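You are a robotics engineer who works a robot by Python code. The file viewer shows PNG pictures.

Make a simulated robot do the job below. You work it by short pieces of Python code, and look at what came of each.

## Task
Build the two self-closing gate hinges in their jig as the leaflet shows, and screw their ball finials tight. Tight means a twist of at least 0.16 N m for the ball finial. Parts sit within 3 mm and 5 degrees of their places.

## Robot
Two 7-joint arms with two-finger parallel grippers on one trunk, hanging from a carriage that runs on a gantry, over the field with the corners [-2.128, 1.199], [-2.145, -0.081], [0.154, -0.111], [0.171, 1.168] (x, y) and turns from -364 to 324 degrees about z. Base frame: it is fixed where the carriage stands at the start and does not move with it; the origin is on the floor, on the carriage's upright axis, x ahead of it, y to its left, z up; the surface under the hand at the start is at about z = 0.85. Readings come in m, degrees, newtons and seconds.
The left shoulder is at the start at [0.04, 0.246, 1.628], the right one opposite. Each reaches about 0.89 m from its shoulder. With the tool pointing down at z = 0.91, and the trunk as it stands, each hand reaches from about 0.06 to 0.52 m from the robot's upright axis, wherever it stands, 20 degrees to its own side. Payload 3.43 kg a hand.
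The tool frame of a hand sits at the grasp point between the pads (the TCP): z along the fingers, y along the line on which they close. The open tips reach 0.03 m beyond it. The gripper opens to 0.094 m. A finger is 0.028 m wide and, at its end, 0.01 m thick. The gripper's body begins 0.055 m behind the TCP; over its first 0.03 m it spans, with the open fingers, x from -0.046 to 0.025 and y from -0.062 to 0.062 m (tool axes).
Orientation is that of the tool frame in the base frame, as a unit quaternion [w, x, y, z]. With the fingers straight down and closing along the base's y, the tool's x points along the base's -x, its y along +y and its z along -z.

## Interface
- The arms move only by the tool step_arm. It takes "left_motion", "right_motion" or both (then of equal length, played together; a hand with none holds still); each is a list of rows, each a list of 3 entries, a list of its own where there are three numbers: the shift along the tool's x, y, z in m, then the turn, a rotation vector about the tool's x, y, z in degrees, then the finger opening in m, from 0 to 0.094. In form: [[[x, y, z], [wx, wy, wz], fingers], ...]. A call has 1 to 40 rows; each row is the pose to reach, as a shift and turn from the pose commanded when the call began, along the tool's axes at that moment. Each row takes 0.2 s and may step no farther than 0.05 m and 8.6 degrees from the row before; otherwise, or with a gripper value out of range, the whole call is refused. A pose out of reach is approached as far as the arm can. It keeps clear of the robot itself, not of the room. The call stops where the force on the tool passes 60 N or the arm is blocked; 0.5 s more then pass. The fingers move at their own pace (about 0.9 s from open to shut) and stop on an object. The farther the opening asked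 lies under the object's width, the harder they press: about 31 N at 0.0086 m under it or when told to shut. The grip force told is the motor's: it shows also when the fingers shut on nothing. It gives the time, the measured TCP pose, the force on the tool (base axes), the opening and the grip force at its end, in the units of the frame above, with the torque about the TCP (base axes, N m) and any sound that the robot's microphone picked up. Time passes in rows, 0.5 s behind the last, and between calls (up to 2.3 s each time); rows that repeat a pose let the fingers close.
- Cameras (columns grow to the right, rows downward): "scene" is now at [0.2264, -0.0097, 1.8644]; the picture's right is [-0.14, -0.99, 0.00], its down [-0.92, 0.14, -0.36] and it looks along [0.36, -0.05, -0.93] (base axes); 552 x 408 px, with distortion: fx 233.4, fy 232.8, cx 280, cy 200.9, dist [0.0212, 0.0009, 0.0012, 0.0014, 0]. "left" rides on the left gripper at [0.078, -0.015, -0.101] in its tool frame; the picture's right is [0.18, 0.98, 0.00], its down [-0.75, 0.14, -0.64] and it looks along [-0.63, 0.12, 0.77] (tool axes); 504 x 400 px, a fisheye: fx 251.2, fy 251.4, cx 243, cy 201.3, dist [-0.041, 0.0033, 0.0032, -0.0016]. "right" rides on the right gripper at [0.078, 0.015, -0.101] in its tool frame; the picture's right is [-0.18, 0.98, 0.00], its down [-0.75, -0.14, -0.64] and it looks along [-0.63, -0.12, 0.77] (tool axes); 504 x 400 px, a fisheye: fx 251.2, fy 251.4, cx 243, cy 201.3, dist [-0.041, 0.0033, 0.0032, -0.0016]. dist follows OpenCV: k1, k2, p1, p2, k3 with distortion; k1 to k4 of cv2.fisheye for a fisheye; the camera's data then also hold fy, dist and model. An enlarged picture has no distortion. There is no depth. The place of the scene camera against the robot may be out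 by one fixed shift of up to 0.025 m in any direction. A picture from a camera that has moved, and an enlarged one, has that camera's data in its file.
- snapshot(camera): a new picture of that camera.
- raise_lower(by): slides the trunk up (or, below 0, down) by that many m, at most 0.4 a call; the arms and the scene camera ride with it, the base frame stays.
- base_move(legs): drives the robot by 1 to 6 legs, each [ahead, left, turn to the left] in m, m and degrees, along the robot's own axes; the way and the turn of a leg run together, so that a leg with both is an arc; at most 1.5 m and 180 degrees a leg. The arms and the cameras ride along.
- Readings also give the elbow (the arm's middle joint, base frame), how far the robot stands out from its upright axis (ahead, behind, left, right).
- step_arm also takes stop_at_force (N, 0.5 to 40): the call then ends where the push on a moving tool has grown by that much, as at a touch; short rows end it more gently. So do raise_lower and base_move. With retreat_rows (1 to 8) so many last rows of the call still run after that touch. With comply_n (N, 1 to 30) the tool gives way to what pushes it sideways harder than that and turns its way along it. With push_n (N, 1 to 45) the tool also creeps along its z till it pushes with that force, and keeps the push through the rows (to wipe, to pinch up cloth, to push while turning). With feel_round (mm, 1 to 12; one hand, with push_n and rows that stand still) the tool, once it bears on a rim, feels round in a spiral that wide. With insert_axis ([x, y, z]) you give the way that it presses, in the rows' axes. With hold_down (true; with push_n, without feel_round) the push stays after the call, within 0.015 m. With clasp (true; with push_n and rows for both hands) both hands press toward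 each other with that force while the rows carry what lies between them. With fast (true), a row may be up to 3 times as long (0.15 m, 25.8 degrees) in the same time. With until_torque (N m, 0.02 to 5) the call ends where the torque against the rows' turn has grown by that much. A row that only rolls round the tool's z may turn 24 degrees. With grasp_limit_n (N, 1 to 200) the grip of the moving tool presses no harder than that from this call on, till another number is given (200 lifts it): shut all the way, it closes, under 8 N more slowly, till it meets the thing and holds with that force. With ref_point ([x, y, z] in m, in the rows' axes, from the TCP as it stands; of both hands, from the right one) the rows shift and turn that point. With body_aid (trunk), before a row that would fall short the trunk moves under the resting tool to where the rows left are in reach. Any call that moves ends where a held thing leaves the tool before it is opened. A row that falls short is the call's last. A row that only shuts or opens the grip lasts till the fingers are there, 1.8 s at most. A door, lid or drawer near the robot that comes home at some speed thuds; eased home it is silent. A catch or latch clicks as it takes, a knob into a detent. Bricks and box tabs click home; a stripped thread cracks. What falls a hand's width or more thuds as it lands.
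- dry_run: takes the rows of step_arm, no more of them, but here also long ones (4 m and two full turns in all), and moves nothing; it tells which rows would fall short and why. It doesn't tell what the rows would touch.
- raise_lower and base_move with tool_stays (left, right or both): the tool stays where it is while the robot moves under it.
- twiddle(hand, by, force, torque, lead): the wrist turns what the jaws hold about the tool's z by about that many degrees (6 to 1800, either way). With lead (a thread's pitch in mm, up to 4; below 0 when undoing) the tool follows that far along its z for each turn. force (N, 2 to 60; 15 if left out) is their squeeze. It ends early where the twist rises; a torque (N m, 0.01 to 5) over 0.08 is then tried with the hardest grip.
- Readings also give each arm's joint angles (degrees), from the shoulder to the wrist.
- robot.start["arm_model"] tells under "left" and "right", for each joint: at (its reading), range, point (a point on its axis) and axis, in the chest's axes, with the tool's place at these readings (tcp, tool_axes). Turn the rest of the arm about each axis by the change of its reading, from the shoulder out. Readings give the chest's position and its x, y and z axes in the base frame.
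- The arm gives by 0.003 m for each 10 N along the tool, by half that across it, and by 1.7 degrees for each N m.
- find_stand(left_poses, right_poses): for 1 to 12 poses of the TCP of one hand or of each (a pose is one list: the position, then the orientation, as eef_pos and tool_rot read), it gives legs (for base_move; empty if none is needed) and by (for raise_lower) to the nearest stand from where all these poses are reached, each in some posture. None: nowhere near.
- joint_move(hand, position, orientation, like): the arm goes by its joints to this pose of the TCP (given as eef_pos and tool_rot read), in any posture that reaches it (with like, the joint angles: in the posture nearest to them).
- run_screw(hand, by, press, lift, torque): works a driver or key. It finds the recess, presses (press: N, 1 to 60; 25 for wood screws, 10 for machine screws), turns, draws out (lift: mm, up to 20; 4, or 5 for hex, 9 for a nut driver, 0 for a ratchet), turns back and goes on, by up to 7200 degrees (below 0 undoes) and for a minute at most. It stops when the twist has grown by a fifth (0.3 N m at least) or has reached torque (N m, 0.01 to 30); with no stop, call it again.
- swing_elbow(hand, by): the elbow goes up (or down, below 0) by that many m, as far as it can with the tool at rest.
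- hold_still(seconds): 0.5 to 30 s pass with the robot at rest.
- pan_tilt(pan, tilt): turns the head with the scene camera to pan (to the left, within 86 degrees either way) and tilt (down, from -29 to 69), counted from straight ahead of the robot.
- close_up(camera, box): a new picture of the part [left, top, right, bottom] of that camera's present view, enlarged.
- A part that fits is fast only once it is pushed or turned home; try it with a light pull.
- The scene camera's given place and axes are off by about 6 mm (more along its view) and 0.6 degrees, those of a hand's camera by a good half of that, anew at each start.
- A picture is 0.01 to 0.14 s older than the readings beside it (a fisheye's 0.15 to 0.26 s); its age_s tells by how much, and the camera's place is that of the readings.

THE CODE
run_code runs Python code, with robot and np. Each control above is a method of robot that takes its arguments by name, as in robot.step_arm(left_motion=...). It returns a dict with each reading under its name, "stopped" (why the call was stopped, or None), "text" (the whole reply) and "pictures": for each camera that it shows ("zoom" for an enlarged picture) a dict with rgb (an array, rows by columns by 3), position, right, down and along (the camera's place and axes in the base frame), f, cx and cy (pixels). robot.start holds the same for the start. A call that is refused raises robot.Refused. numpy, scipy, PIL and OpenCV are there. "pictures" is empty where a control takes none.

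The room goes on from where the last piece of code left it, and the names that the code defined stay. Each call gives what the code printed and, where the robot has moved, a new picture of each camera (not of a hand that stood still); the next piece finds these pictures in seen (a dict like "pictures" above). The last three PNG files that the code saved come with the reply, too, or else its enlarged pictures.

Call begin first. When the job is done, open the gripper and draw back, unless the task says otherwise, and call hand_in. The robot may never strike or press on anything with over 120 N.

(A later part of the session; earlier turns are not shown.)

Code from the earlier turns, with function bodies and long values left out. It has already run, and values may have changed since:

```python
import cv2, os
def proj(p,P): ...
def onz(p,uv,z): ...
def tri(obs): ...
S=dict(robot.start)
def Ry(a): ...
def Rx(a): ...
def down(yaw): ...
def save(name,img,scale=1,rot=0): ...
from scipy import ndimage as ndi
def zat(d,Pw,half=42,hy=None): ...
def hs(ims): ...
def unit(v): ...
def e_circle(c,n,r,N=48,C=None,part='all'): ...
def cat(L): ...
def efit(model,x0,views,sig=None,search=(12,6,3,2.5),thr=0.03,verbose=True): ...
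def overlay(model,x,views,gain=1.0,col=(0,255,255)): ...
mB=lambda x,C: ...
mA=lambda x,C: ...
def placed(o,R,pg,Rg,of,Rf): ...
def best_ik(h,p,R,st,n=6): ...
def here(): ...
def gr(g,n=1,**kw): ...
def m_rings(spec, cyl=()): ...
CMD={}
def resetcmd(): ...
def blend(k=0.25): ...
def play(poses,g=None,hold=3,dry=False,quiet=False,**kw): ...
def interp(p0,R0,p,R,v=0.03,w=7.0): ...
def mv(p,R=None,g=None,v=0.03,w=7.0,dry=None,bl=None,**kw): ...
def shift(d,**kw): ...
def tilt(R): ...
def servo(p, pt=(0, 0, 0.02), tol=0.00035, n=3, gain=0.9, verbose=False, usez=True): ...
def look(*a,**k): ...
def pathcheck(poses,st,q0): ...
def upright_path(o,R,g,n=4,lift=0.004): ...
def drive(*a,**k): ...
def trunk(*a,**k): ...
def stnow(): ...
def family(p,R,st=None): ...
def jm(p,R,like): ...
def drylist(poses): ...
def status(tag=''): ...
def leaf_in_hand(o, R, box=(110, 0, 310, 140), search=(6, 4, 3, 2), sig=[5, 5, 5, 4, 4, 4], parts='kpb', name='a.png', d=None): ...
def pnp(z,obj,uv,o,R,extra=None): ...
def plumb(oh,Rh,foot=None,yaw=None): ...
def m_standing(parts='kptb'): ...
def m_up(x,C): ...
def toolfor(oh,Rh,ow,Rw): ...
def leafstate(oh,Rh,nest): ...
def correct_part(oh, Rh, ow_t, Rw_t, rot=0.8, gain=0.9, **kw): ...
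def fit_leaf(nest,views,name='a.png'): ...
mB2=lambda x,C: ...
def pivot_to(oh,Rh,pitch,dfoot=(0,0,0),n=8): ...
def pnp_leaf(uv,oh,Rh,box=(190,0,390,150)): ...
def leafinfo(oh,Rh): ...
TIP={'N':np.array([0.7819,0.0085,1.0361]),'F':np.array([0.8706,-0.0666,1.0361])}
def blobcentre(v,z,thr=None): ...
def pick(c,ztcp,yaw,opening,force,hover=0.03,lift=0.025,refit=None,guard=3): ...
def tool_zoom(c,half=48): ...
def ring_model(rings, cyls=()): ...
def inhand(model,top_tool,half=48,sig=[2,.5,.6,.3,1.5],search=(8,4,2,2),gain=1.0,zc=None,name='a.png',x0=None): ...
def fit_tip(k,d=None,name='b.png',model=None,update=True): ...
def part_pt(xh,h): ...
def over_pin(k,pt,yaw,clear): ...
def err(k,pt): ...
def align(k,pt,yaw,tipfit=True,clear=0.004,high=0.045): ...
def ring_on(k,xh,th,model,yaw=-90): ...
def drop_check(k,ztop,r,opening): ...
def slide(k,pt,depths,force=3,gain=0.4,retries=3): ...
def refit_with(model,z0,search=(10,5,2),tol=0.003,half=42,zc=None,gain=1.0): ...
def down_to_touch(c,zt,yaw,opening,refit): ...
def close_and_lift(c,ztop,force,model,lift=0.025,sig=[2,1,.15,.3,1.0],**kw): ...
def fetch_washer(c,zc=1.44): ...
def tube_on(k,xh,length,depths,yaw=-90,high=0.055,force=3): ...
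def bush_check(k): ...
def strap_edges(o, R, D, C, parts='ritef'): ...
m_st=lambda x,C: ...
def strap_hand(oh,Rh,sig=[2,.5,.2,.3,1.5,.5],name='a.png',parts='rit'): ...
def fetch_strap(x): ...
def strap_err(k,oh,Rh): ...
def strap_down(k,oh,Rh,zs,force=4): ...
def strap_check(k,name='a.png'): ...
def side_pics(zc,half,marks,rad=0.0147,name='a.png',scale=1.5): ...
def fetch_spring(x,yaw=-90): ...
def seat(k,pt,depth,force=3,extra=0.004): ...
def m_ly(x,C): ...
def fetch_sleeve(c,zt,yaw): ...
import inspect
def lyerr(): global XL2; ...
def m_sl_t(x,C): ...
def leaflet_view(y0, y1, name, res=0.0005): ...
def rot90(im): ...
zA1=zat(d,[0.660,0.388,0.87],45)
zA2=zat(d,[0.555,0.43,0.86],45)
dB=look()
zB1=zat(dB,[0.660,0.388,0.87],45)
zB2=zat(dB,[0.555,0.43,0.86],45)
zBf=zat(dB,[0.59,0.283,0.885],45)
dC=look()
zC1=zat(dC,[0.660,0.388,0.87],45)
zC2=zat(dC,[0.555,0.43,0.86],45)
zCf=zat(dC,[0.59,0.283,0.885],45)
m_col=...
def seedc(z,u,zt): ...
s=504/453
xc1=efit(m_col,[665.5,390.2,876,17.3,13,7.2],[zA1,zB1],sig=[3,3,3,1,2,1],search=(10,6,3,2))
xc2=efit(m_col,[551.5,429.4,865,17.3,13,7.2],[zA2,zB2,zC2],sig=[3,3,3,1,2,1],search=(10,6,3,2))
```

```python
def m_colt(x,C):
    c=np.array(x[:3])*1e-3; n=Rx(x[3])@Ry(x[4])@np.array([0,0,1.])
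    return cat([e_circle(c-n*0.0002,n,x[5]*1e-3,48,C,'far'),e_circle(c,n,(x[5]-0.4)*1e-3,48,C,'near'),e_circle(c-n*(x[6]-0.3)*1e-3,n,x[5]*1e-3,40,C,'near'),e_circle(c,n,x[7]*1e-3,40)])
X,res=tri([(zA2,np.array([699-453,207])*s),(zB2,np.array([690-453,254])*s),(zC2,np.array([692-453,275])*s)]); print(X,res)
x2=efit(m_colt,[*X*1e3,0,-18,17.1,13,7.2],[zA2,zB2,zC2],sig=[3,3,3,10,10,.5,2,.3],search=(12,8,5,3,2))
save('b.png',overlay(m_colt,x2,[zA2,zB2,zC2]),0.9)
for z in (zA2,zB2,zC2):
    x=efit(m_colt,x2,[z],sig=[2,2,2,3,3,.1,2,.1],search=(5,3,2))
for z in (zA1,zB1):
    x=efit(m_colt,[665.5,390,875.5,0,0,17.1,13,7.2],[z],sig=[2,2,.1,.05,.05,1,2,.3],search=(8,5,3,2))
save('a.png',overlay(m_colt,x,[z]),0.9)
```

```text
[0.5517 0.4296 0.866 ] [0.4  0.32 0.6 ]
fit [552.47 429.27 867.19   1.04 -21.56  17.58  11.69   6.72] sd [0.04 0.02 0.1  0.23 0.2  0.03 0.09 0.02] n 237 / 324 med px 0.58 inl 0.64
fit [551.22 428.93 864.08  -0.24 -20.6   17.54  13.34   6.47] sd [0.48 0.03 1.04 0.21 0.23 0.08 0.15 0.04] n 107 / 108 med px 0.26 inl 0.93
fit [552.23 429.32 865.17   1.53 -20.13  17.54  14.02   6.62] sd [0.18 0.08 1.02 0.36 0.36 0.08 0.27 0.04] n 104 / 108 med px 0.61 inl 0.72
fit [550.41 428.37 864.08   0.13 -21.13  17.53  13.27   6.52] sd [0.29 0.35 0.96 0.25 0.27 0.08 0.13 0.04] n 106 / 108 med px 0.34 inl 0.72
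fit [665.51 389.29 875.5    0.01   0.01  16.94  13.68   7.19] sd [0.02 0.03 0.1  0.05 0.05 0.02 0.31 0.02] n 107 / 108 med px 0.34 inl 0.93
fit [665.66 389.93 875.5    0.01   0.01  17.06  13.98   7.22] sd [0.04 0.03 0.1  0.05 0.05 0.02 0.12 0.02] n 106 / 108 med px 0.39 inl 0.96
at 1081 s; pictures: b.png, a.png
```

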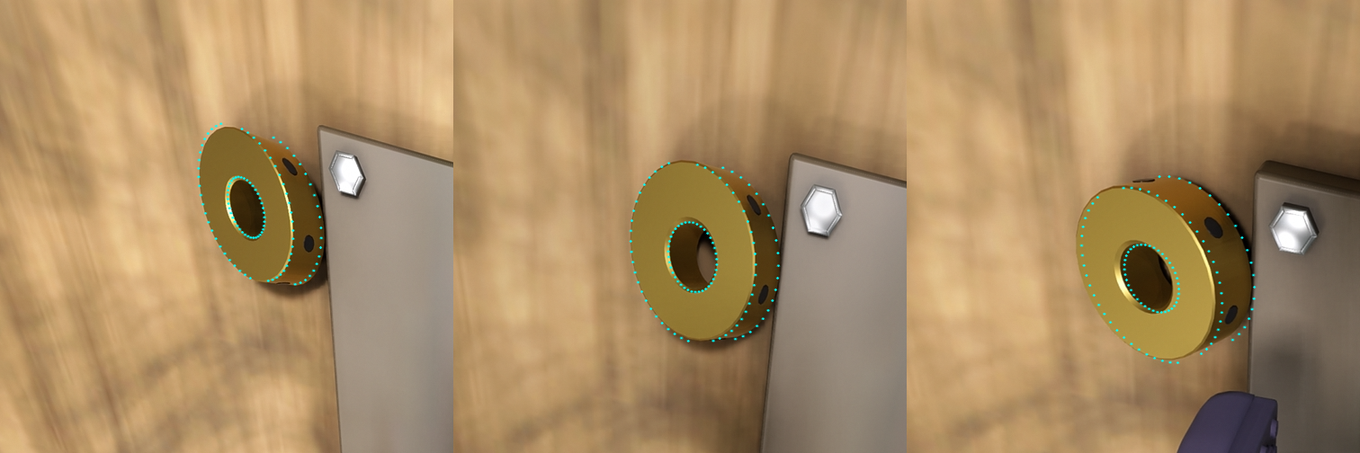

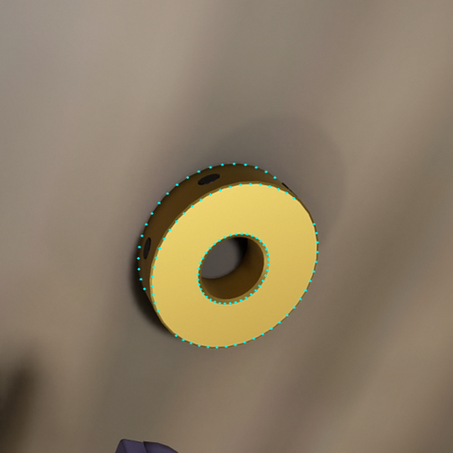

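```python
m_colf=m_rings([lambda x:(-0.2,17.0,'far'),lambda x:(0,16.6,'near'),lambda x:(-13.3,17.0,'near'),lambda x:(0,7.2,'all')])
M_COL=ring_model([(0.2,17.0,'far',0.6),(0,16.6,'near',0.7),(0,7.2,'all'),(13.3,17.0,'near',0.7)])
c=np.array([0.6656,0.3897]); zt=0.8763
G=pick(c,0.8935,-90,0.050,14,hover=0.04,lift=0,refit=refit_with(m_colf,zt,search=(8,4,2),zc=zt-0.005,half=45))
tt=G['R'].T@(np.array([*G['c'],zt])-G['p']); print(tt*1e3,G['gap'])
shift([0,0,0.025],v=0.005)
tt[1]=0.0003
xh=inhand(M_COL,tt,sig=[1,.3,.4,.3,1.5],zc=tt+[0,0,0.005],search=(6,3,2),half=50)
```

```text
fit [663.69 389.9  876.24] sd [0.01 0.02 0.05] n 118 / 120 med px 0.34 inl 0.81
  err [-2.74  0.15 -0.31] z [-0.0007 -0.0018 -1.    ] n 0
  err [ 0.43 -0.65  0.84] z [-0.0005 -0.0019 -1.    ] n 0
  err [0.39 0.14 0.12] z [-0.0009 -0.0011 -1.    ] n 0
  err [0.39 0.09 0.12] z [-0.0008 -0.0011 -1.    ] n 0
  err [0.39 0.14 0.12] z [-0.0008 -0.0011 -1.    ] n 0
grip F [-0.4, 0.7, 0.3] T [-0.01, 0.01, -0.01] gap 0.0319 ff 11.9 p [0.663, 0.3899, 0.8942] q [-13, 82, -98, 89, 22, -6, 70] 
look n 0 med 0.00 corr [0. 0. 0. 0. 0. 0.] sig [0.5 0.5 0.5] p [0.6635 0.3902 0.8936] z [-0.0013 -0.0021 -1.    ] yaw -90.00
[-0.2397  0.1807 17.2659] 0.0319
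mv F [-0.1, 0.6, -0.3] T [0.02, 0.01, 0.05] gap 0.0319 ff 11.7 p [0.6643, 0.3892, 0.9174] q [-14, 86, -99, 93, 23, -7, 70] 
fit [-0.26  0.36 16.74  0.01  0.85] sd [0.05 0.01 0.08 0.14 0.09] n 129 / 129 med px 0.28 inl 0.98
at 1092 s; pictures: scene, left, c.png, z.png, a.png
```

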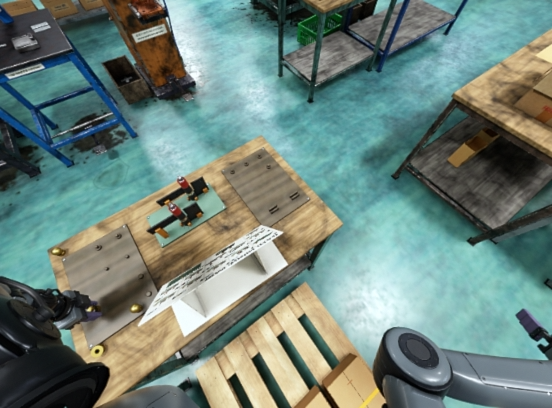

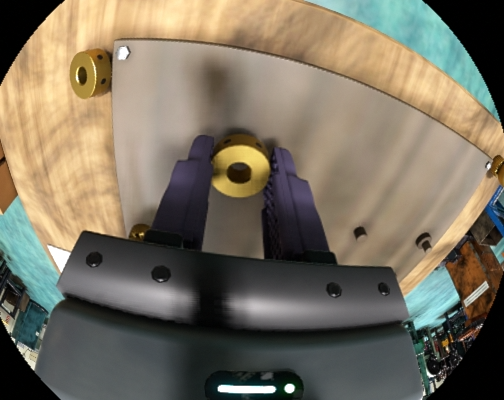

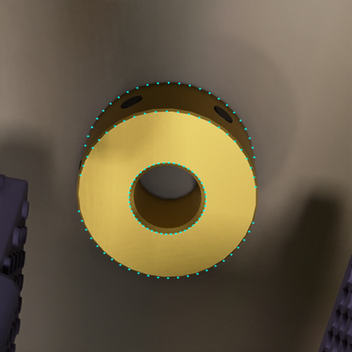

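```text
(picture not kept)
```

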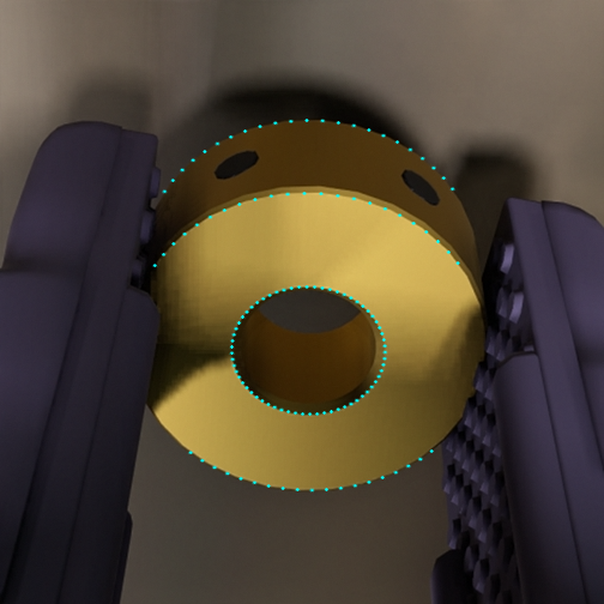

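```python
mv([0.68,0.36,1.05],down(-90))
trunk(1.56)
pt=part_pt(xh,13.5); print(pt)
mv([0.80,0.15,1.14],down(-90))
mv([*TIP['F'][:2],1.14],down(-90))
mv(*over_pin('F',pt,-90,0.05))
e=align('F',pt,-90,high=0.05)
d=look(verbose=True)
z=zat(d,TIP['F']+[0,0,0.0],55); save('a.png',z['rgb'],1.0)
```

```text
mv F [-0.8, -0.3, -1.1] T [0.0, 0.04, 0.04] gap 0.0319 ff 12.1 p [0.6788, 0.3603, 1.0492] q [-12, 109, -100, 115, 22, -4, 66] 
chest [0.1517, 0.1294, 1.5614]
trunk F [-0.2, 0.0, -2.0] T [-0.02, 0.02, 0.0] gap 0.0319 ff 11.7 p [0.6789, 0.3609, 1.111] q [-13, 109, -100, 115, 22, -4, 66] 
[-0.0001  0.0004  0.0302]
mv F [-0.4, 0.8, -0.9] T [0.01, -0.01, -0.01] gap 0.0319 ff 12.5 p [0.7993, 0.1488, 1.1406] q [-6, 112, -59, 107, -22, 7, 81] 
mv F [0.8, 0.8, -1.0] T [-0.02, -0.02, -0.01] gap 0.0319 ff 11.3 p [0.8712, -0.0668, 1.1404] q [33, 67, -34, 64, -82, -17, 57] 
mv F [-0.8, 1.0, -0.5] T [-0.02, 0.03, 0.0] gap 0.0319 ff 11.5 p [0.8718, -0.0679, 1.117] q [34, 67, -39, 62, -78, -16, 56] 
fit [ 870.73  -66.73 1036.09] sd [0.02 0.03 0.05] n 48 / 48 med px 0.35 inl 1.00
tip shift [ 0.02 -0.04 -0.01]
  part-tip [-1.14  0.58 13.75] n 367
  part-tip [-1.37  0.01  8.22] n 360
  part-tip [-0.6  -0.31  3.71] n 349
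  part-tip [ 0.87 -0.06  4.34] n 350
  part-tip [ 0.5  -0.19  3.87] n 350
look n 347 med 0.09 corr [-0.15  0.49  0.3   0.02  0.07 -0.05] sig [0.05 0.05 0.04] p [ 0.8708 -0.0669  1.0702] z [ 0.0008  0.003  -1.    ] yaw -89.91
at 1107 s; pictures: scene, right, left, b.png, z.png, a.png
```

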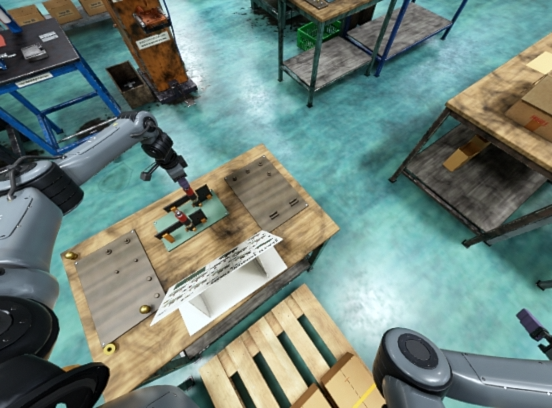

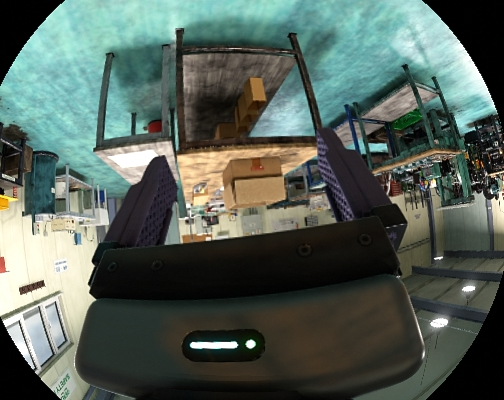

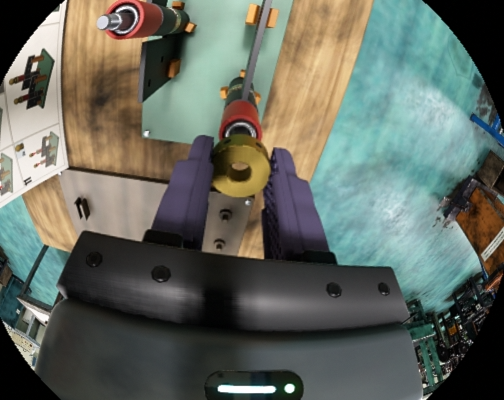

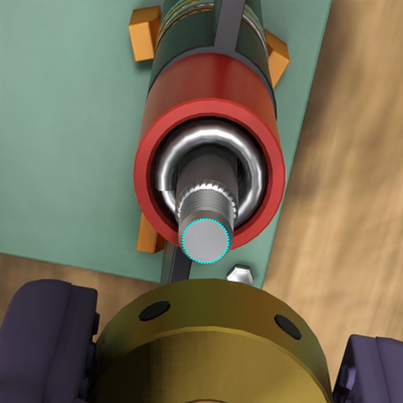

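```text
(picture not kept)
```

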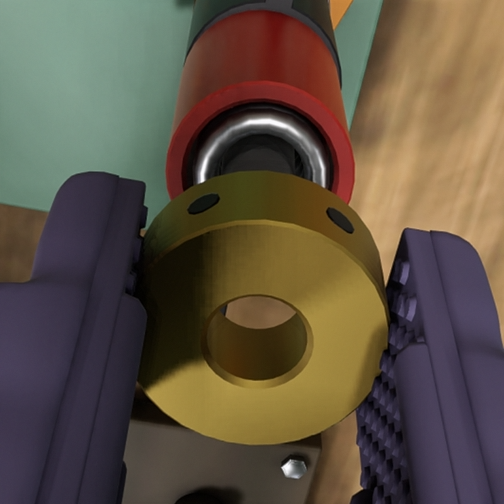

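```python
ok=slide('F',pt,[0.005,0.011,0.021]); print(ok); assert ok
e=seat('F',pt,0.026); status()
d=look(); z=zat(d,TIP['F']+[0,0,-0.015],55); save('a.png',z['rgb'],1.0)
```

```text
part-tip [ 0.5  -0.16  3.86] n 347
  part-tip [ 1.17  0.1  -5.06] n 336
  part-tip [  0.39  -0.49 -10.58] n 326
  part-tip [  0.05   0.52 -21.4 ] n 309
slid F [0.3, -0.3, -1.6] T [0.0, -0.02, -0.02] gap 0.0319 ff 12.3 p [0.8695, -0.0677, 1.0454] q [33, 60, -42, 50, -70, -16, 48] 
True
  part-tip [  0.05   0.52 -21.4 ] n 309
mv F [-0.1, 0.4, -0.4] T [-0.03, 0.03, 0.0] gap 0.0318 ff 11.3 p [0.8694, -0.0651, 1.0408] q [33, 59, -42, 49, -69, -16, 47] STOP stopped in row 6 (left hand): the force on the tool changed by as much as was asked; the comman
  part-tip [  0.13   0.24 -26.14] n 293
seat z 1.0099640272392543
 F [-0.1, 0.4, -0.4] T [-0.03, 0.03, 0.0] gap 0.0318 ff 11.3 p [0.8694, -0.0651, 1.0408] q [33, 59, -42, 49, -69, -16, 47] STOP stopped in row 6 (left hand): the force on the tool changed by as much as was asked; the comman
look n 295 med 0.08 corr [ 0.01 -0.44 -0.73  0.01  0.01 -0.03] sig [0.07 0.06 0.05] p [ 0.8705 -0.0665  1.0402] z [ 0.0009  0.0031 -1.    ] yaw -89.91
at 1114 s; pictures: scene, left, z.png, a.png
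```

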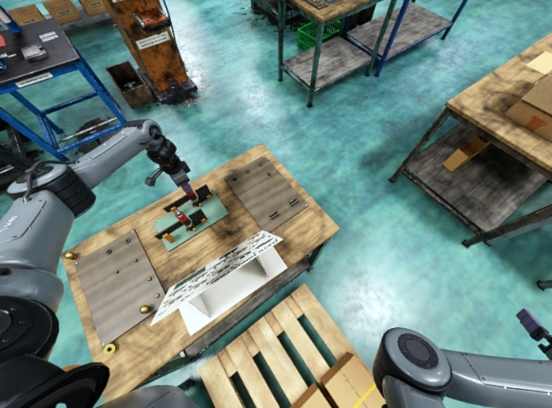

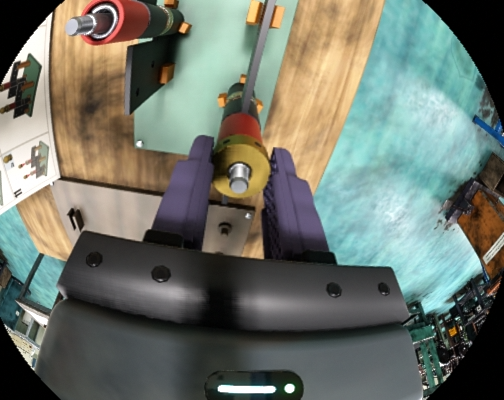

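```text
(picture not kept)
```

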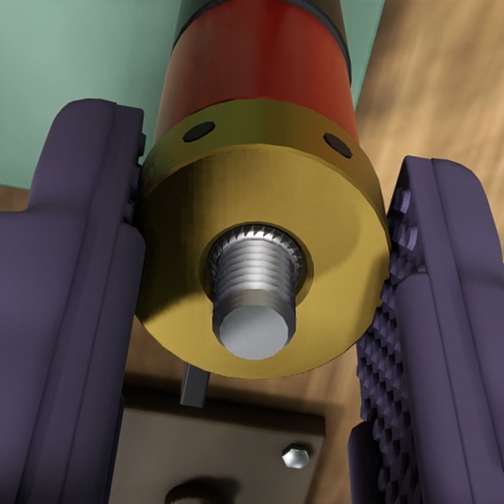

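```python
gr(0.048,n=3)
mv([*CMD['p'][:2],1.10],v=0.01)
d=look(); z=zat(d,TIP['F']+[0,0,-0.03],55); save('b.png',z['rgb'],0.8)
mv([0.80,0.12,1.13],down(-90))
mv([0.66,0.36,1.09],down(-130))
trunk(1.50)
Rc=Ry(-21)@down(180); print(Rc)
cT=np.array([0.5527,0.4293,0.8704])
pc=cT-Rc@np.array([0,0.0003,0.0168]); print(pc); family(pc,Rc)
```

```text
grip F [-0.1, 0.3, -0.3] T [0.0, 0.0, -0.01] gap 0.0475 ff 0.1 p [0.8694, -0.0651, 1.0408] q [33, 59, -42, 49, -69, -16, 47] 
mv F [-0.8, -0.2, -0.4] T [-0.02, 0.0, 0.01] gap 0.0475 ff 0.1 p [0.8694, -0.0645, 1.1004] q [33, 65, -39, 59, -76, -16, 54] 
look n 456 med 0.14 corr [ 0.32 -1.3  -0.42  0.05  0.06 -0.07] sig [0.04 0.04 0.03] p [ 0.8706 -0.0668  1.1   ] z [-0.0001  0.0031 -1.    ] yaw -89.94
mv F [0.5, 1.7, -0.5] T [-0.01, 0.03, 0.0] gap 0.0475 ff 0.0 p [0.8004, 0.1203, 1.1277] q [-2, 107, -55, 105, -32, 5, 80] 
mv F [0.4, 0.0, 0.3] T [-0.02, 0.01, -0.02] gap 0.0475 ff 0.1 p [0.66, 0.3596, 1.0877] q [-15, 105, -98, 115, 23, -8, 26] 
chest [0.1514, 0.1299, 1.4982]
trunk F [0.3, -0.1, -0.2] T [0.01, 0.02, 0.0] gap 0.0475 ff 0.1 p [0.6605, 0.3606, 1.0279] q [-15, 105, -98, 115, 24, -8, 26] 
[[ 0.9336 -0.      0.3584]
 [-0.     -1.      0.    ]
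 [ 0.3584 -0.     -0.9336]]
[0.5467 0.4296 0.8861]
   [-66  55 -43  94  43 -29 -60] [0.59 0.43 1.39]
   [-57  60 -58  93  47 -32 -54] [0.61 0.41 1.38]
   [ -16   63 -115   92   57  -45  -36] [0.65 0.32 1.33]
   [   5   55 -147   91   61  -55  -23] [0.65 0.26 1.29]
at 1123 s; pictures: scene, right, left, z.png, b.png
```

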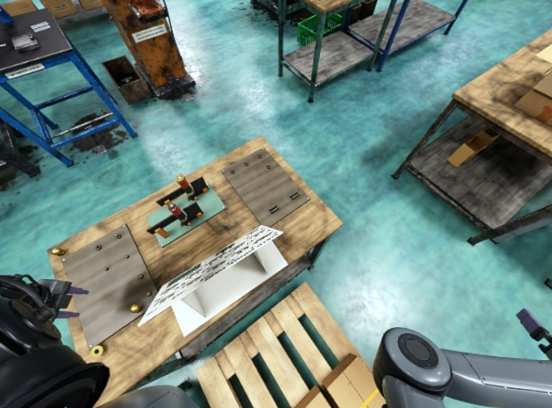

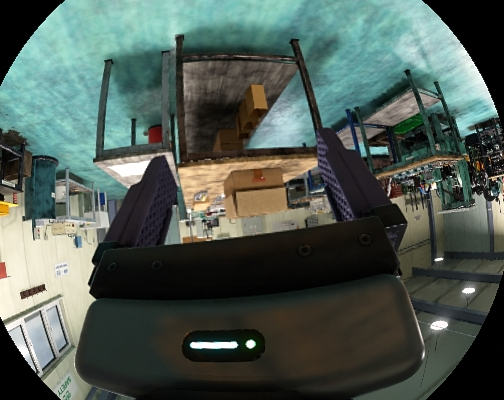

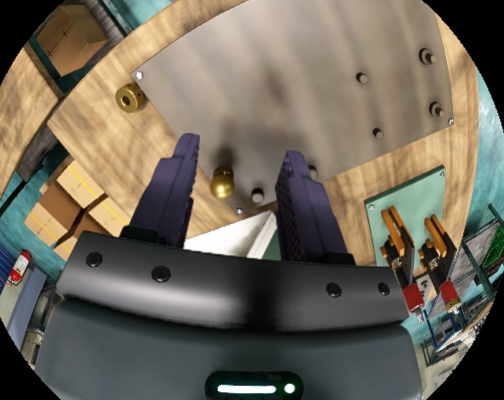

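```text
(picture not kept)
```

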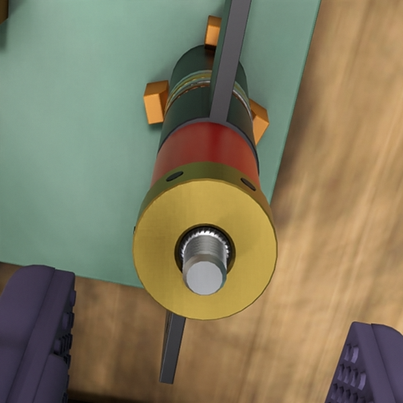

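```python
mv([0.56,0.43,1.0],down(180),g=0.052)
mv(pc-Rc[:,2]*0.075,Rc)
mv(pc-Rc[:,2]*0.04,Rc,bl=True,v=0.012)
XC=np.array([*cT*1e3,0,-21,17.0,13.6,7.2])
def colerr(sig=[2,2,2,2,2,.01,.05,.01],search=(10,5,3,2)):
    global XC
    d=look(verbose=False); z=zat(d,XC[:3]*1e-3-[0,0,0.004],45)
    x=efit(m_colt,XC,[z],sig=sig,search=search); save('a.png',overlay(m_colt,x,[z]),1.0); XC=x
    e=x[:3]*1e-3-(d['p']+d['R']@np.array([0,0.0003,0.0168])); n=Rx(x[3])@Ry(x[4])@np.array([0,0,1.])
    print('need',(e*1e3).round(2),'tool',(d['R'].T@e*1e3).round(2),'axis in tool',np.degrees(d['R'].T@-n)[:2].round(2),'n',d['n']); return e
e=colerr()
```

```text
mv F [0.5, -0.2, 0.6] T [0.01, -0.05, 0.02] gap 0.0519 ff 0.1 p [0.5589, 0.4294, 0.9998] q [-24, 89, -107, 112, 44, -17, -33] 
mv F [-0.8, -0.1, 0.0] T [-0.04, 0.0, -0.03] gap 0.0519 ff 0.1 p [0.5186, 0.4275, 0.9579] q [-30, 67, -106, 105, 73, -43, -55] 
mv F [1.1, -0.4, -0.2] T [0.0, 0.0, 0.03] gap 0.0519 ff 0.0 p [0.5307, 0.4303, 0.9237] q [-28, 65, -104, 99, 64, -44, -48] 
fit [552.88 428.35 869.94  -0.22 -22.09  17.    13.61   7.2 ] sd [0.02 0.02 0.18 0.22 0.17 0.01 0.05 0.01] n 98 / 108 med px 0.22 inl 0.84
need [ 12.88   0.49 -38.27] tool [-1.87 -0.45 40.34] axis in tool [0.84 0.26] n 130
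at 1128 s; pictures: scene, left, z.png, a.png
```

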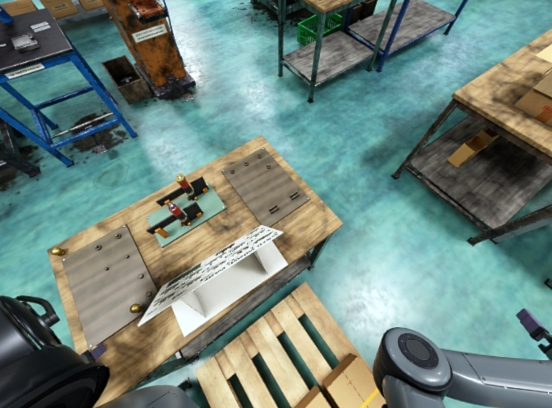

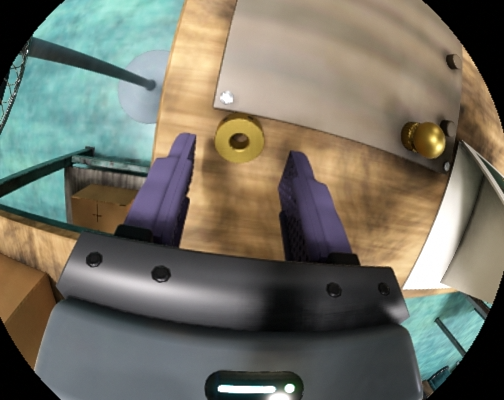

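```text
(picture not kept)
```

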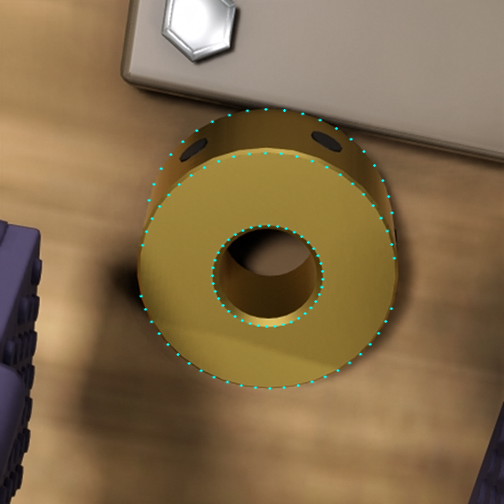

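```python
zt_=CMD['R'][:,2]
shift(e-zt_*0.018,v=0.005,stop_at_force=3); assert not S['stopped']
e=colerr(search=(8,4,2))
el=e-zt_*(e@zt_)
shift(e-0.25*el-zt_*0.005,v=0.003,stop_at_force=3); assert not S['stopped']
e=colerr(search=(8,4,2))
el=e-zt_*(e@zt_)
shift(e-0.4*el,v=0.002,stop_at_force=2.5)
e=colerr(search=(8,4,2))
```

```text
mv F [-0.2, -0.9, -0.1] T [-0.02, -0.01, 0.07] gap 0.0519 ff 0.1 p [0.5389, 0.4299, 0.9022] q [-27, 64, -103, 95, 60, -43, -44] 
fit [552.88 428.39 870.07  -0.33 -22.2   17.    13.63   7.2 ] sd [0.02 0.01 0.14 0.15 0.14 0.01 0.05 0.01] n 98 / 108 med px 0.22 inl 0.90
need [  5.91   1.3  -17.22] tool [-0.73 -1.28 18.2 ] axis in tool [0.95 0.36] n 83
mv F [0.1, -0.4, 0.0] T [-0.03, 0.02, 0.0] gap 0.0519 ff 0.0 p [0.5424, 0.4317, 0.8883] q [-26, 63, -102, 92, 57, -43, -41] 
fit [552.7  428.63 870.06  -0.44 -22.2   17.    13.64   7.2 ] sd [0.02 0.01 0.13 0.16 0.13 0.01 0.05 0.01] n 95 / 108 med px 0.23 inl 0.92
need [ 2.53 -0.42 -3.99] tool [0.9  0.42 4.64] axis in tool [0.89 0.44] n 46
mv F [0.2, 1.0, 0.1] T [0.0, 0.0, 0.0] gap 0.0519 ff 0.0 p [0.5452, 0.4314, 0.886] q [-26, 63, -102, 91, 56, -42, -40] 
fit [552.66 429.03 870.21  -0.97 -19.96  17.    13.62   7.2 ] sd [0.03 0.02 0.15 0.19 0.12 0.01 0.05 0.01] n 92 / 108 med px 0.83 inl 0.57
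need [-0.2  -0.32 -0.31] tool [-0.3   0.32  0.22] axis in tool [-1.33  1.03] n 44
at 1133 s; pictures: scene, left, z.png, a.png
```

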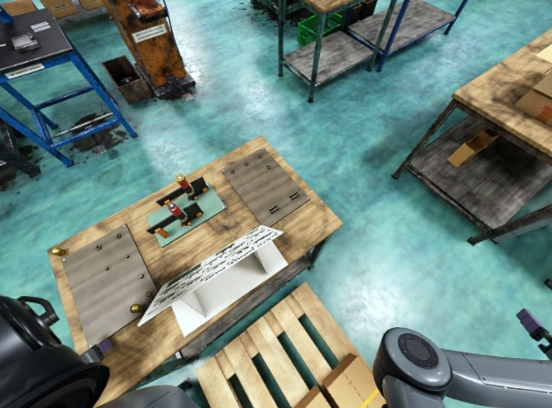

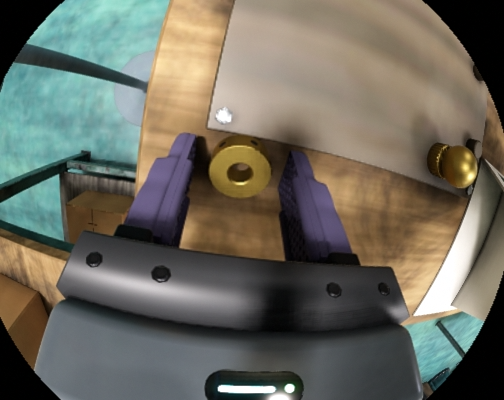

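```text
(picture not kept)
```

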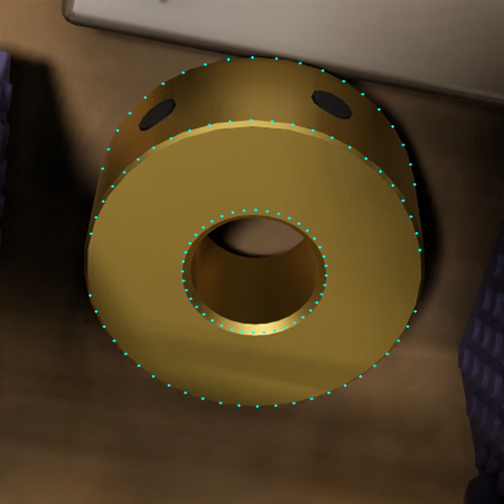

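```python
gr(0.039,n=2); gr(0.0,grasp_limit_n=7,n=3); gr(0.0,grasp_limit_n=14,n=2)
shift(-zt_*0.03,v=0.005)
tt=np.array([-0.0003,0.0003,0.0169])
xh=inhand(M_COL,tt,sig=[1,.3,.6,.3,2.5],zc=tt+[0,0,0.005],search=(6,3,2),half=50)
```

```text
grip F [0.7, 0.9, 0.1] T [0.01, -0.02, -0.01] gap 0.0383 ff 0.0 p [0.5451, 0.4314, 0.886] q [-26, 63, -102, 91, 56, -42, -40] 
grip F [0.2, 1.1, -0.1] T [-0.01, -0.01, 0.0] gap 0.0337 ff 9.2 p [0.5451, 0.4315, 0.8859] q [-26, 63, -102, 91, 56, -42, -40] 
grip F [-0.1, 0.0, 0.7] T [-0.01, -0.01, 0.0] gap 0.0336 ff 12.0 p [0.5451, 0.4315, 0.8859] q [-26, 63, -102, 91, 56, -42, -40] 
mv F [0.2, -0.1, -2.1] T [-0.04, 0.01, -0.02] gap 0.0336 ff 11.9 p [0.5327, 0.4309, 0.9128] q [-26, 64, -105, 96, 62, -44, -45] 
fit [-0.17  0.32 16.18 -0.12  0.83] sd [0.05 0.01 0.09 0.16 0.1 ] n 117 / 129 med px 0.21 inl 0.94
at 1139 s; pictures: scene, left, a.png
```

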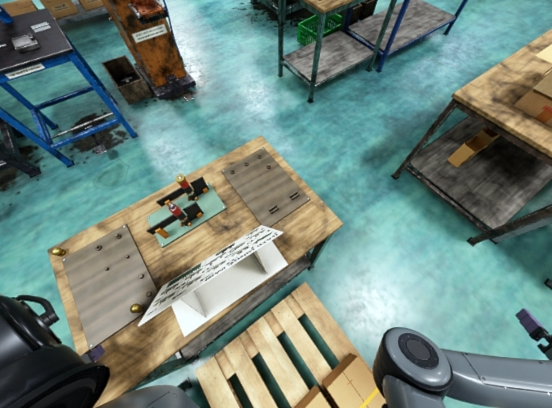

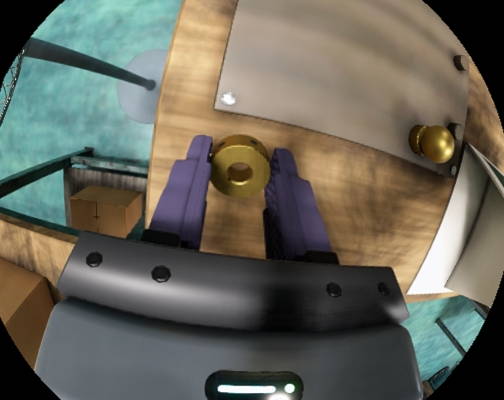

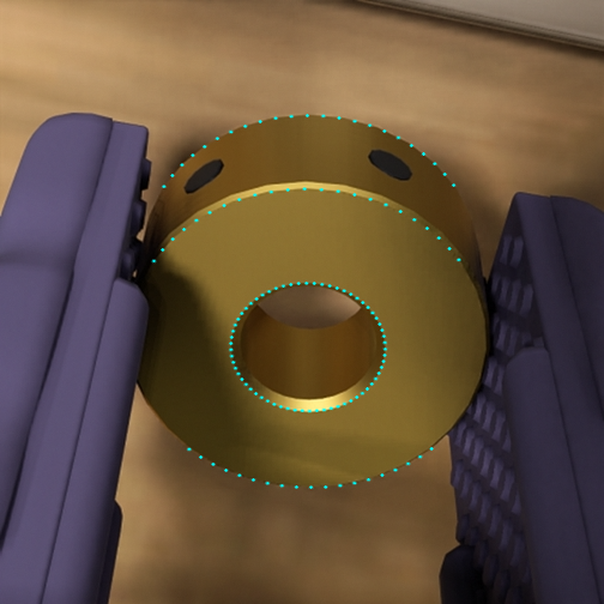

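```python
mv([0.58,0.42,0.99],down(180))
mv([0.68,0.36,1.05],down(-110))
trunk(1.56)
pt=part_pt(xh,13.5); print(pt)
mv([0.78,0.15,1.13],down(-90))
mv([*TIP['N'][:2],1.13],down(-90))
mv(*over_pin('N',pt,-90,0.05))
e=align('N',pt,-90,high=0.05)
assert np.linalg.norm(e[:2])<0.0012
ok=slide('N',pt,[0.005,0.011,0.021]); print(ok); assert ok
e=seat('N',pt,0.026); status()
d=look(); z=zat(d,TIP['N']+[0,0,-0.015],55); save('a.png',z['rgb'],1.0)
```

```text
mv F [-0.9, -0.1, -2.0] T [-0.01, -0.02, 0.03] gap 0.0336 ff 12.3 p [0.5794, 0.4196, 0.9908] q [-21, 90, -106, 110, 38, -16, -31] 
mv F [0.9, 0.7, -0.6] T [-0.01, -0.03, 0.01] gap 0.0336 ff 12.1 p [0.6804, 0.3592, 1.0492] q [-14, 109, -99, 115, 22, -4, 47] 
chest [0.151, 0.13, 1.5583]
trunk F [-0.3, 0.1, -0.4] T [0.01, 0.02, -0.02] gap 0.0336 ff 12.0 p [0.6803, 0.3593, 1.1084] q [-12, 109, -100, 115, 22, -4, 46] 
[0.     0.0004 0.0297]
mv F [-0.2, 0.6, -1.4] T [0.01, 0.02, 0.01] gap 0.0336 ff 12.4 p [0.7798, 0.1529, 1.131] q [-3, 112, -62, 110, -22, 3, 82] 
mv F [0.1, 0.3, -0.7] T [-0.01, -0.02, -0.02] gap 0.0336 ff 12.0 p [0.7817, 0.0084, 1.1302] q [1, 89, -31, 99, -61, -5, 80] 
mv F [0.5, -0.7, -1.2] T [0.03, 0.0, 0.0] gap 0.0336 ff 12.1 p [0.7818, 0.0093, 1.1169] q [1, 87, -31, 97, -61, -6, 79] 
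fit [ 781.93    8.46 1036.09] sd [0.02 0.03 0.05] n 48 / 48 med px 0.35 inl 1.00
tip shift [-0.01 -0.04 -0.01]
  part-tip [ 0.38 -1.13 14.42] n 464
  part-tip [0.41 0.66 9.55] n 454
  part-tip [-0.37  0.69  3.54] n 447
  part-tip [ 0.09 -0.68  3.57] n 450
  part-tip [0.33 0.08 4.08] n 448
  part-tip [0.33 0.08 4.08] n 448
  part-tip [-0.36  1.04 -4.6 ] n 440
  part-tip [  0.1   -0.45 -11.02] n 429
  part-tip [ -0.23   0.17 -20.89] n 406
slid F [0.1, 0.0, -0.2] T [0.01, 0.01, 0.04] gap 0.0336 ff 11.9 p [0.7805, 0.0088, 1.0447] q [2, 76, -34, 88, -58, -12, 70] 
True
  part-tip [ -0.23   0.17 -20.89] n 406
mv F [-1.1, 0.0, 0.0] T [-0.02, 0.0, 0.02] gap 0.0336 ff 12.2 p [0.7816, 0.0091, 1.0385] q [3, 75, -34, 87, -58, -13, 70] STOP stopped in row 7 (left hand): the force on the tool changed by as much as was asked; the comman
  part-tip [  0.49  -0.17 -26.25] n 395
seat z 1.009850506615602
 F [-1.1, 0.0, 0.0] T [-0.02, 0.0, 0.02] gap 0.0336 ff 12.2 p [0.7816, 0.0091, 1.0385] q [3, 75, -34, 87, -58, -13, 70] STOP stopped in row 7 (left hand): the force on the tool changed by as much as was asked; the comman
look n 397 med 0.10 corr [ 0.21 -0.39  0.66 -0.04 -0.01  0.01] sig [0.05 0.05 0.02] p [0.782  0.0084 1.0395] z [ 0.0004 -0.0051 -1.    ] yaw -89.71
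at 1162 s; pictures: scene, right, left, b.png, z.png, a.png
```

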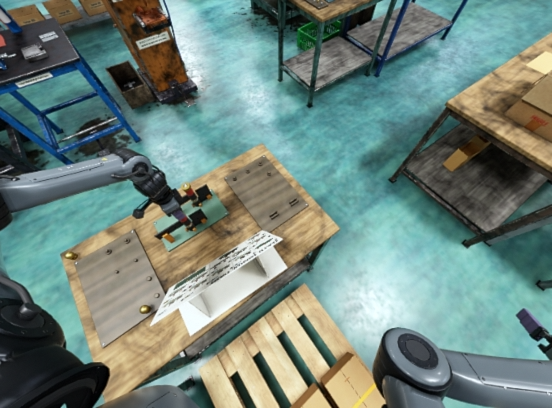

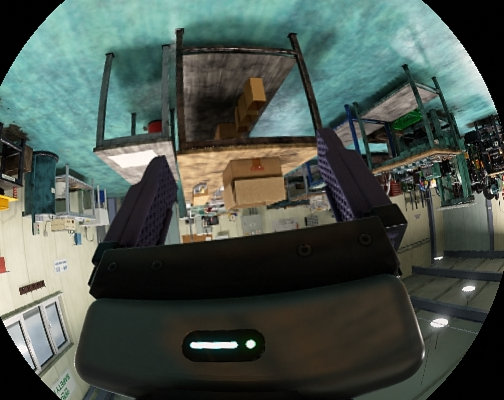

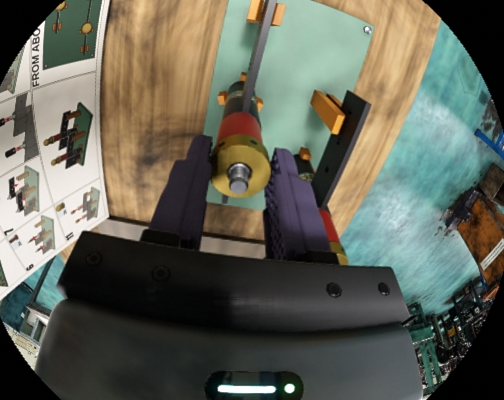

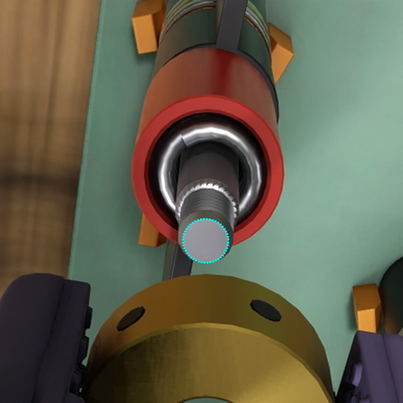

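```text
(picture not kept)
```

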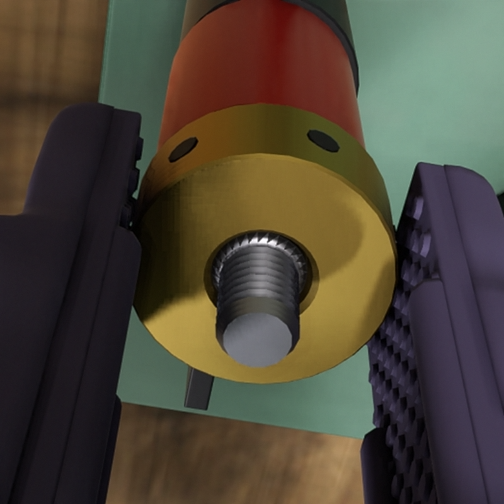

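```python
gr(0.048,n=3)
mv([*CMD['p'][:2],1.10],v=0.01)
mv([0.83,0.20,1.11],down(-90),g=0.094)
d=look()
Rs=Rx(-50)@down(-90)
mv([0.83,0.20,1.06],Rs)
mv([0.80,0.13,1.035],Rs,v=0.015)
d=look(usemap=False)
zN=zat(d,TIP['N']-[0,0,0.01],28); zF=zat(d,TIP['F']-[0,0,0.01],24)
save('a.png',hs([zN['rgb'],zF['rgb']]),1.2)
```

```text
grip F [-0.2, -0.4, 0.3] T [-0.02, 0.01, 0.0] gap 0.0476 ff 0.0 p [0.7816, 0.009, 1.0385] q [3, 75, -34, 87, -58, -13, 70] 
mv F [0.2, -0.5, -0.1] T [-0.03, 0.0, 0.02] gap 0.0476 ff 0.2 p [0.7809, 0.0106, 1.1009] q [1, 85, -31, 96, -60, -8, 77] 
mv F [0.5, 0.5, -0.2] T [0.01, 0.0, 0.03] gap 0.0937 ff 0.0 p [0.8302, 0.198, 1.1111] q [-9, 109, -65, 98, -15, 11, 77] 
look n 343 med 0.13 corr [ 1.35 -0.31  0.02  0.3   0.08 -0.  ] sig [0.07 0.04 0.05] p [0.8322 0.1979 1.1115] z [-0.0017  0.0083 -1.    ] yaw -90.21
mv F [0.4, -0.1, 0.1] T [-0.02, -0.02, -0.04] gap 0.0937 ff 0.0 p [0.8294, 0.2005, 1.0622] q [-10, 79, -98, 58, 72, 20, 99] 
mv F [-0.2, -0.5, 0.0] T [-0.01, -0.01, 0.0] gap 0.0937 ff 0.1 p [0.7996, 0.1282, 1.0355] q [-1, 82, -96, 72, 57, 19, 86] 
look n 0 med 0.00 corr [0. 0. 0. 0. 0. 0.] sig [0.5 0.5 0.5] p [0.7995 0.1281 1.0348] z [-0.0035 -0.7655 -0.6435] yaw -90.20
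at 1172 s; pictures: scene, left, z.png, a.png
```

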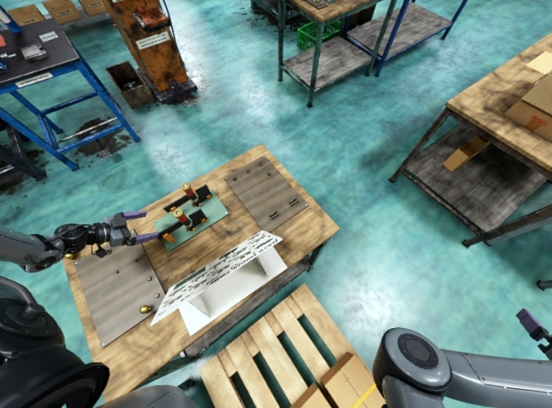

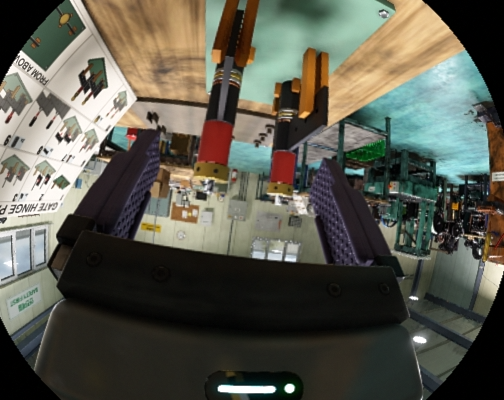

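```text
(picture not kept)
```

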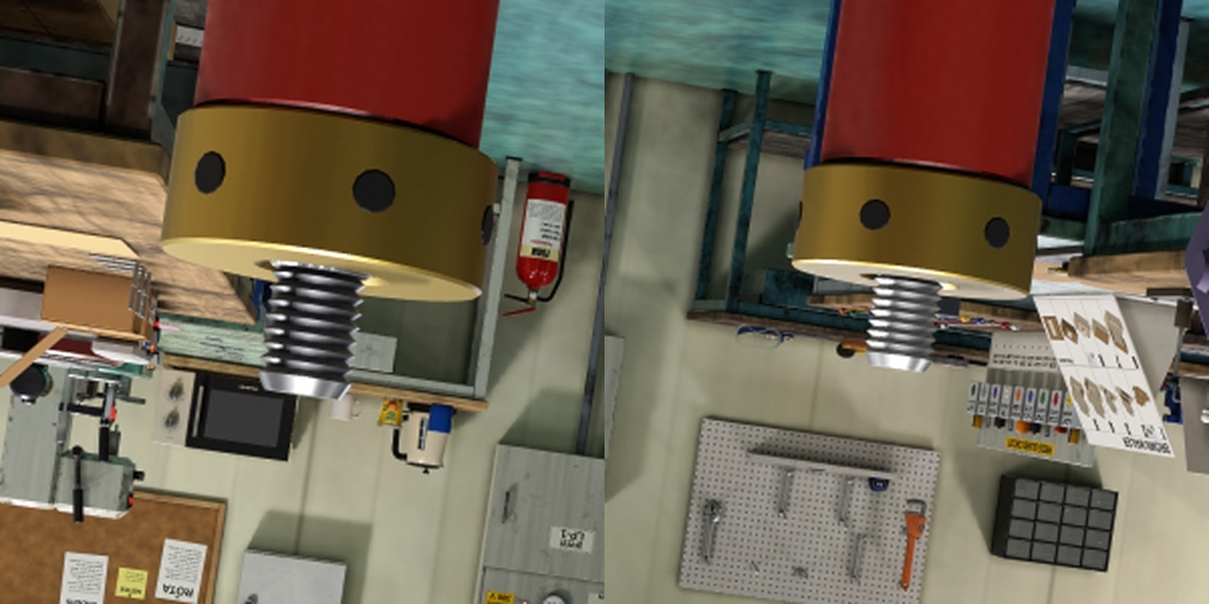

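```python
zz=zat(d,TIP['N']-[0,0,0.006],14)
# sample along the near generator of the thread
C=d['position']; v=unit(np.r_[(C-TIP['N'])[:2],0]); w=np.cross([0,0,1],v)
zs=np.arange(-0.016,0.003,0.00005); ws=np.arange(-0.008,0.008,0.00005)
Pg=TIP['N']+zs[:,None,None]*np.array([0,0,1.])+ws[None,:,None]*w
u=proj(zz,Pg.reshape(-1,3)).reshape(len(zs),len(ws),2).astype(np.float32)
im=cv2.remap(zz['rgb'],u[...,0],u[...,1],cv2.INTER_CUBIC)[::-1]
save('b.png',im,2)
g=im.astype(float).mean(2)[90:290,130:190].mean(1); g-=ndi.gaussian_filter1d(g,25)
per=np.arange(1.0,3,0.01); sp=[abs((g*np.hanning(len(g))*np.exp(2j*np.pi*np.arange(len(g))*0.05/p_)).sum()) for p_ in per]; print('period',per[np.argmax(sp)])
mv([0.80,0.20,1.08],Rs)
mv([0.76,0.30,1.08],down(-90))
trunk(1.49)
mv([0.64,0.33,0.98],down(-90),g=0.07)
dA=look(); fA=zat(dA,[0.59,0.283,0.885],45)
save('a.png',fA['rgb'],1.0)
```

```text
period 1.5300000000000005
mv F [0.3, 0.1, 0.5] T [-0.03, 0.03, 0.03] gap 0.0937 ff 0.0 p [0.8013, 0.1989, 1.0819] q [-10, 86, -99, 72, 71, 18, 91] 
mv F [0.3, 1.1, -0.1] T [0.01, 0.0, -0.03] gap 0.0937 ff 0.1 p [0.7598, 0.3009, 1.0802] q [-12, 107, -84, 104, 6, 3, 74] 
chest [0.1526, 0.1305, 1.4909]
trunk F [0.0, 0.1, -0.1] T [0.03, -0.01, 0.0] gap 0.0937 ff 0.2 p [0.7594, 0.2999, 1.0133] q [-10, 107, -85, 104, 6, 3, 73] 
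mv F [0.1, 0.0, -0.3] T [0.03, 0.0, 0.02] gap 0.0706 ff 0.1 p [0.6401, 0.331, 0.9813] q [-14, 100, -93, 114, 17, -14, 67] 
look n 75 med 0.10 corr [ 0.9  -0.9  -0.18  0.02 -0.06  0.03] sig [0.16 0.18 0.2 ] p [0.6412 0.33   0.9811] z [ 0.0005  0.0049 -1.    ] yaw -90.06
at 1179 s; pictures: scene, right, left, b.png, z.png, a.png
```

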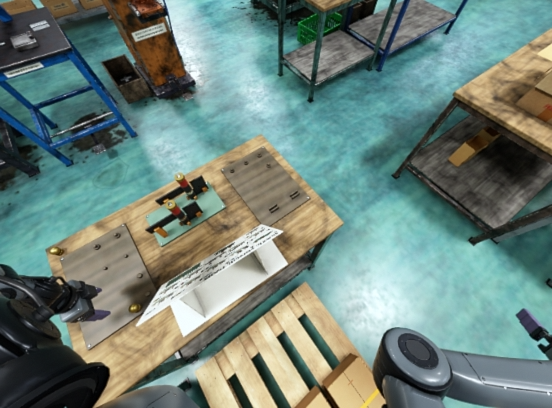

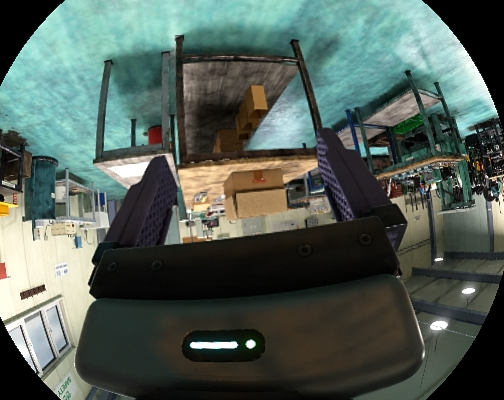

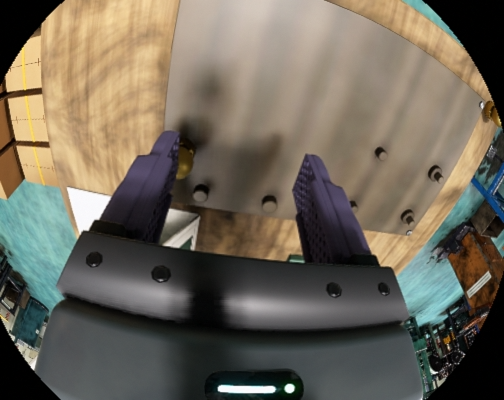

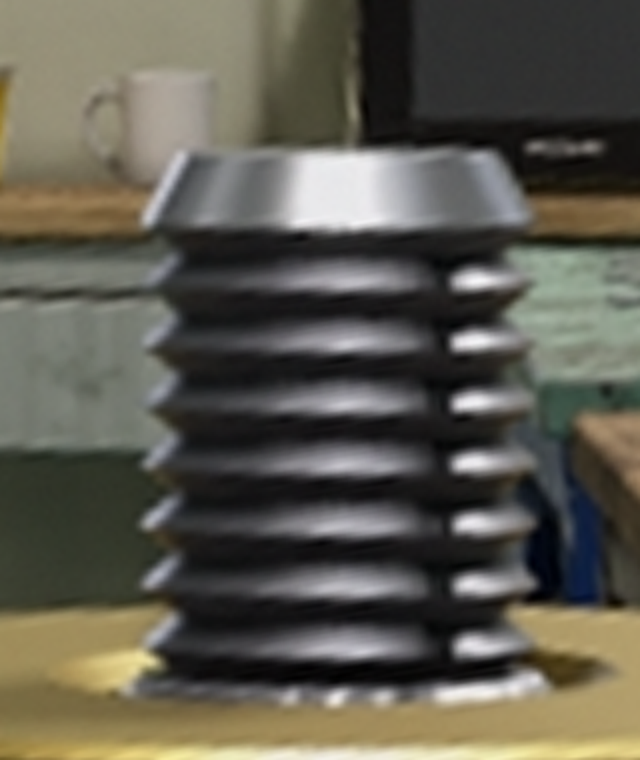

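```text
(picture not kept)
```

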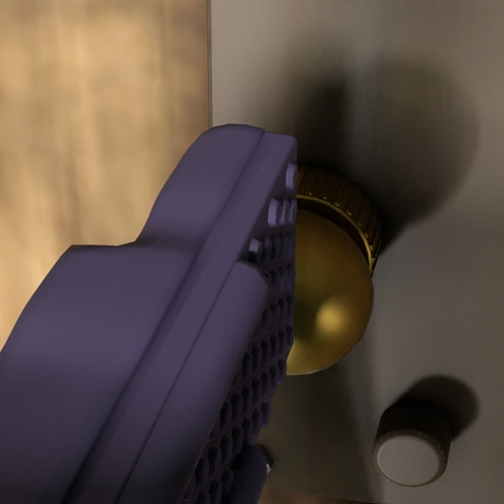

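```python
Rv=Rx(-35)@down(-90)
mv([0.60,0.37,0.97],Rv,g=0.07)
mv([0.595,0.35,0.925],Rv,v=0.012)
dB=look(); fB=zat(dB,[0.59,0.283,0.885],40)
save('a.png',np.rot90(fB['rgb'],2),1.4)
```

```text
mv F [-0.4, -0.6, -0.2] T [-0.01, -0.07, 0.0] gap 0.0706 ff 0.0 p [0.6011, 0.3696, 0.97] q [-29, 74, -107, 85, 78, 4, 66] 
mv F [0.3, 0.4, 0.1] T [0.0, -0.01, -0.02] gap 0.0706 ff 0.1 p [0.5952, 0.3504, 0.9251] q [-29, 70, -100, 80, 71, 4, 66] 
look n 1 med 0.00 corr [0. 0. 0. 0. 0. 0.] sig [0.5 0.5 0.5] p [0.5954 0.3503 0.9247] z [-0.006  -0.5712 -0.8208] yaw -89.78
at 1182 s; pictures: scene, left, z.png, a.png
```

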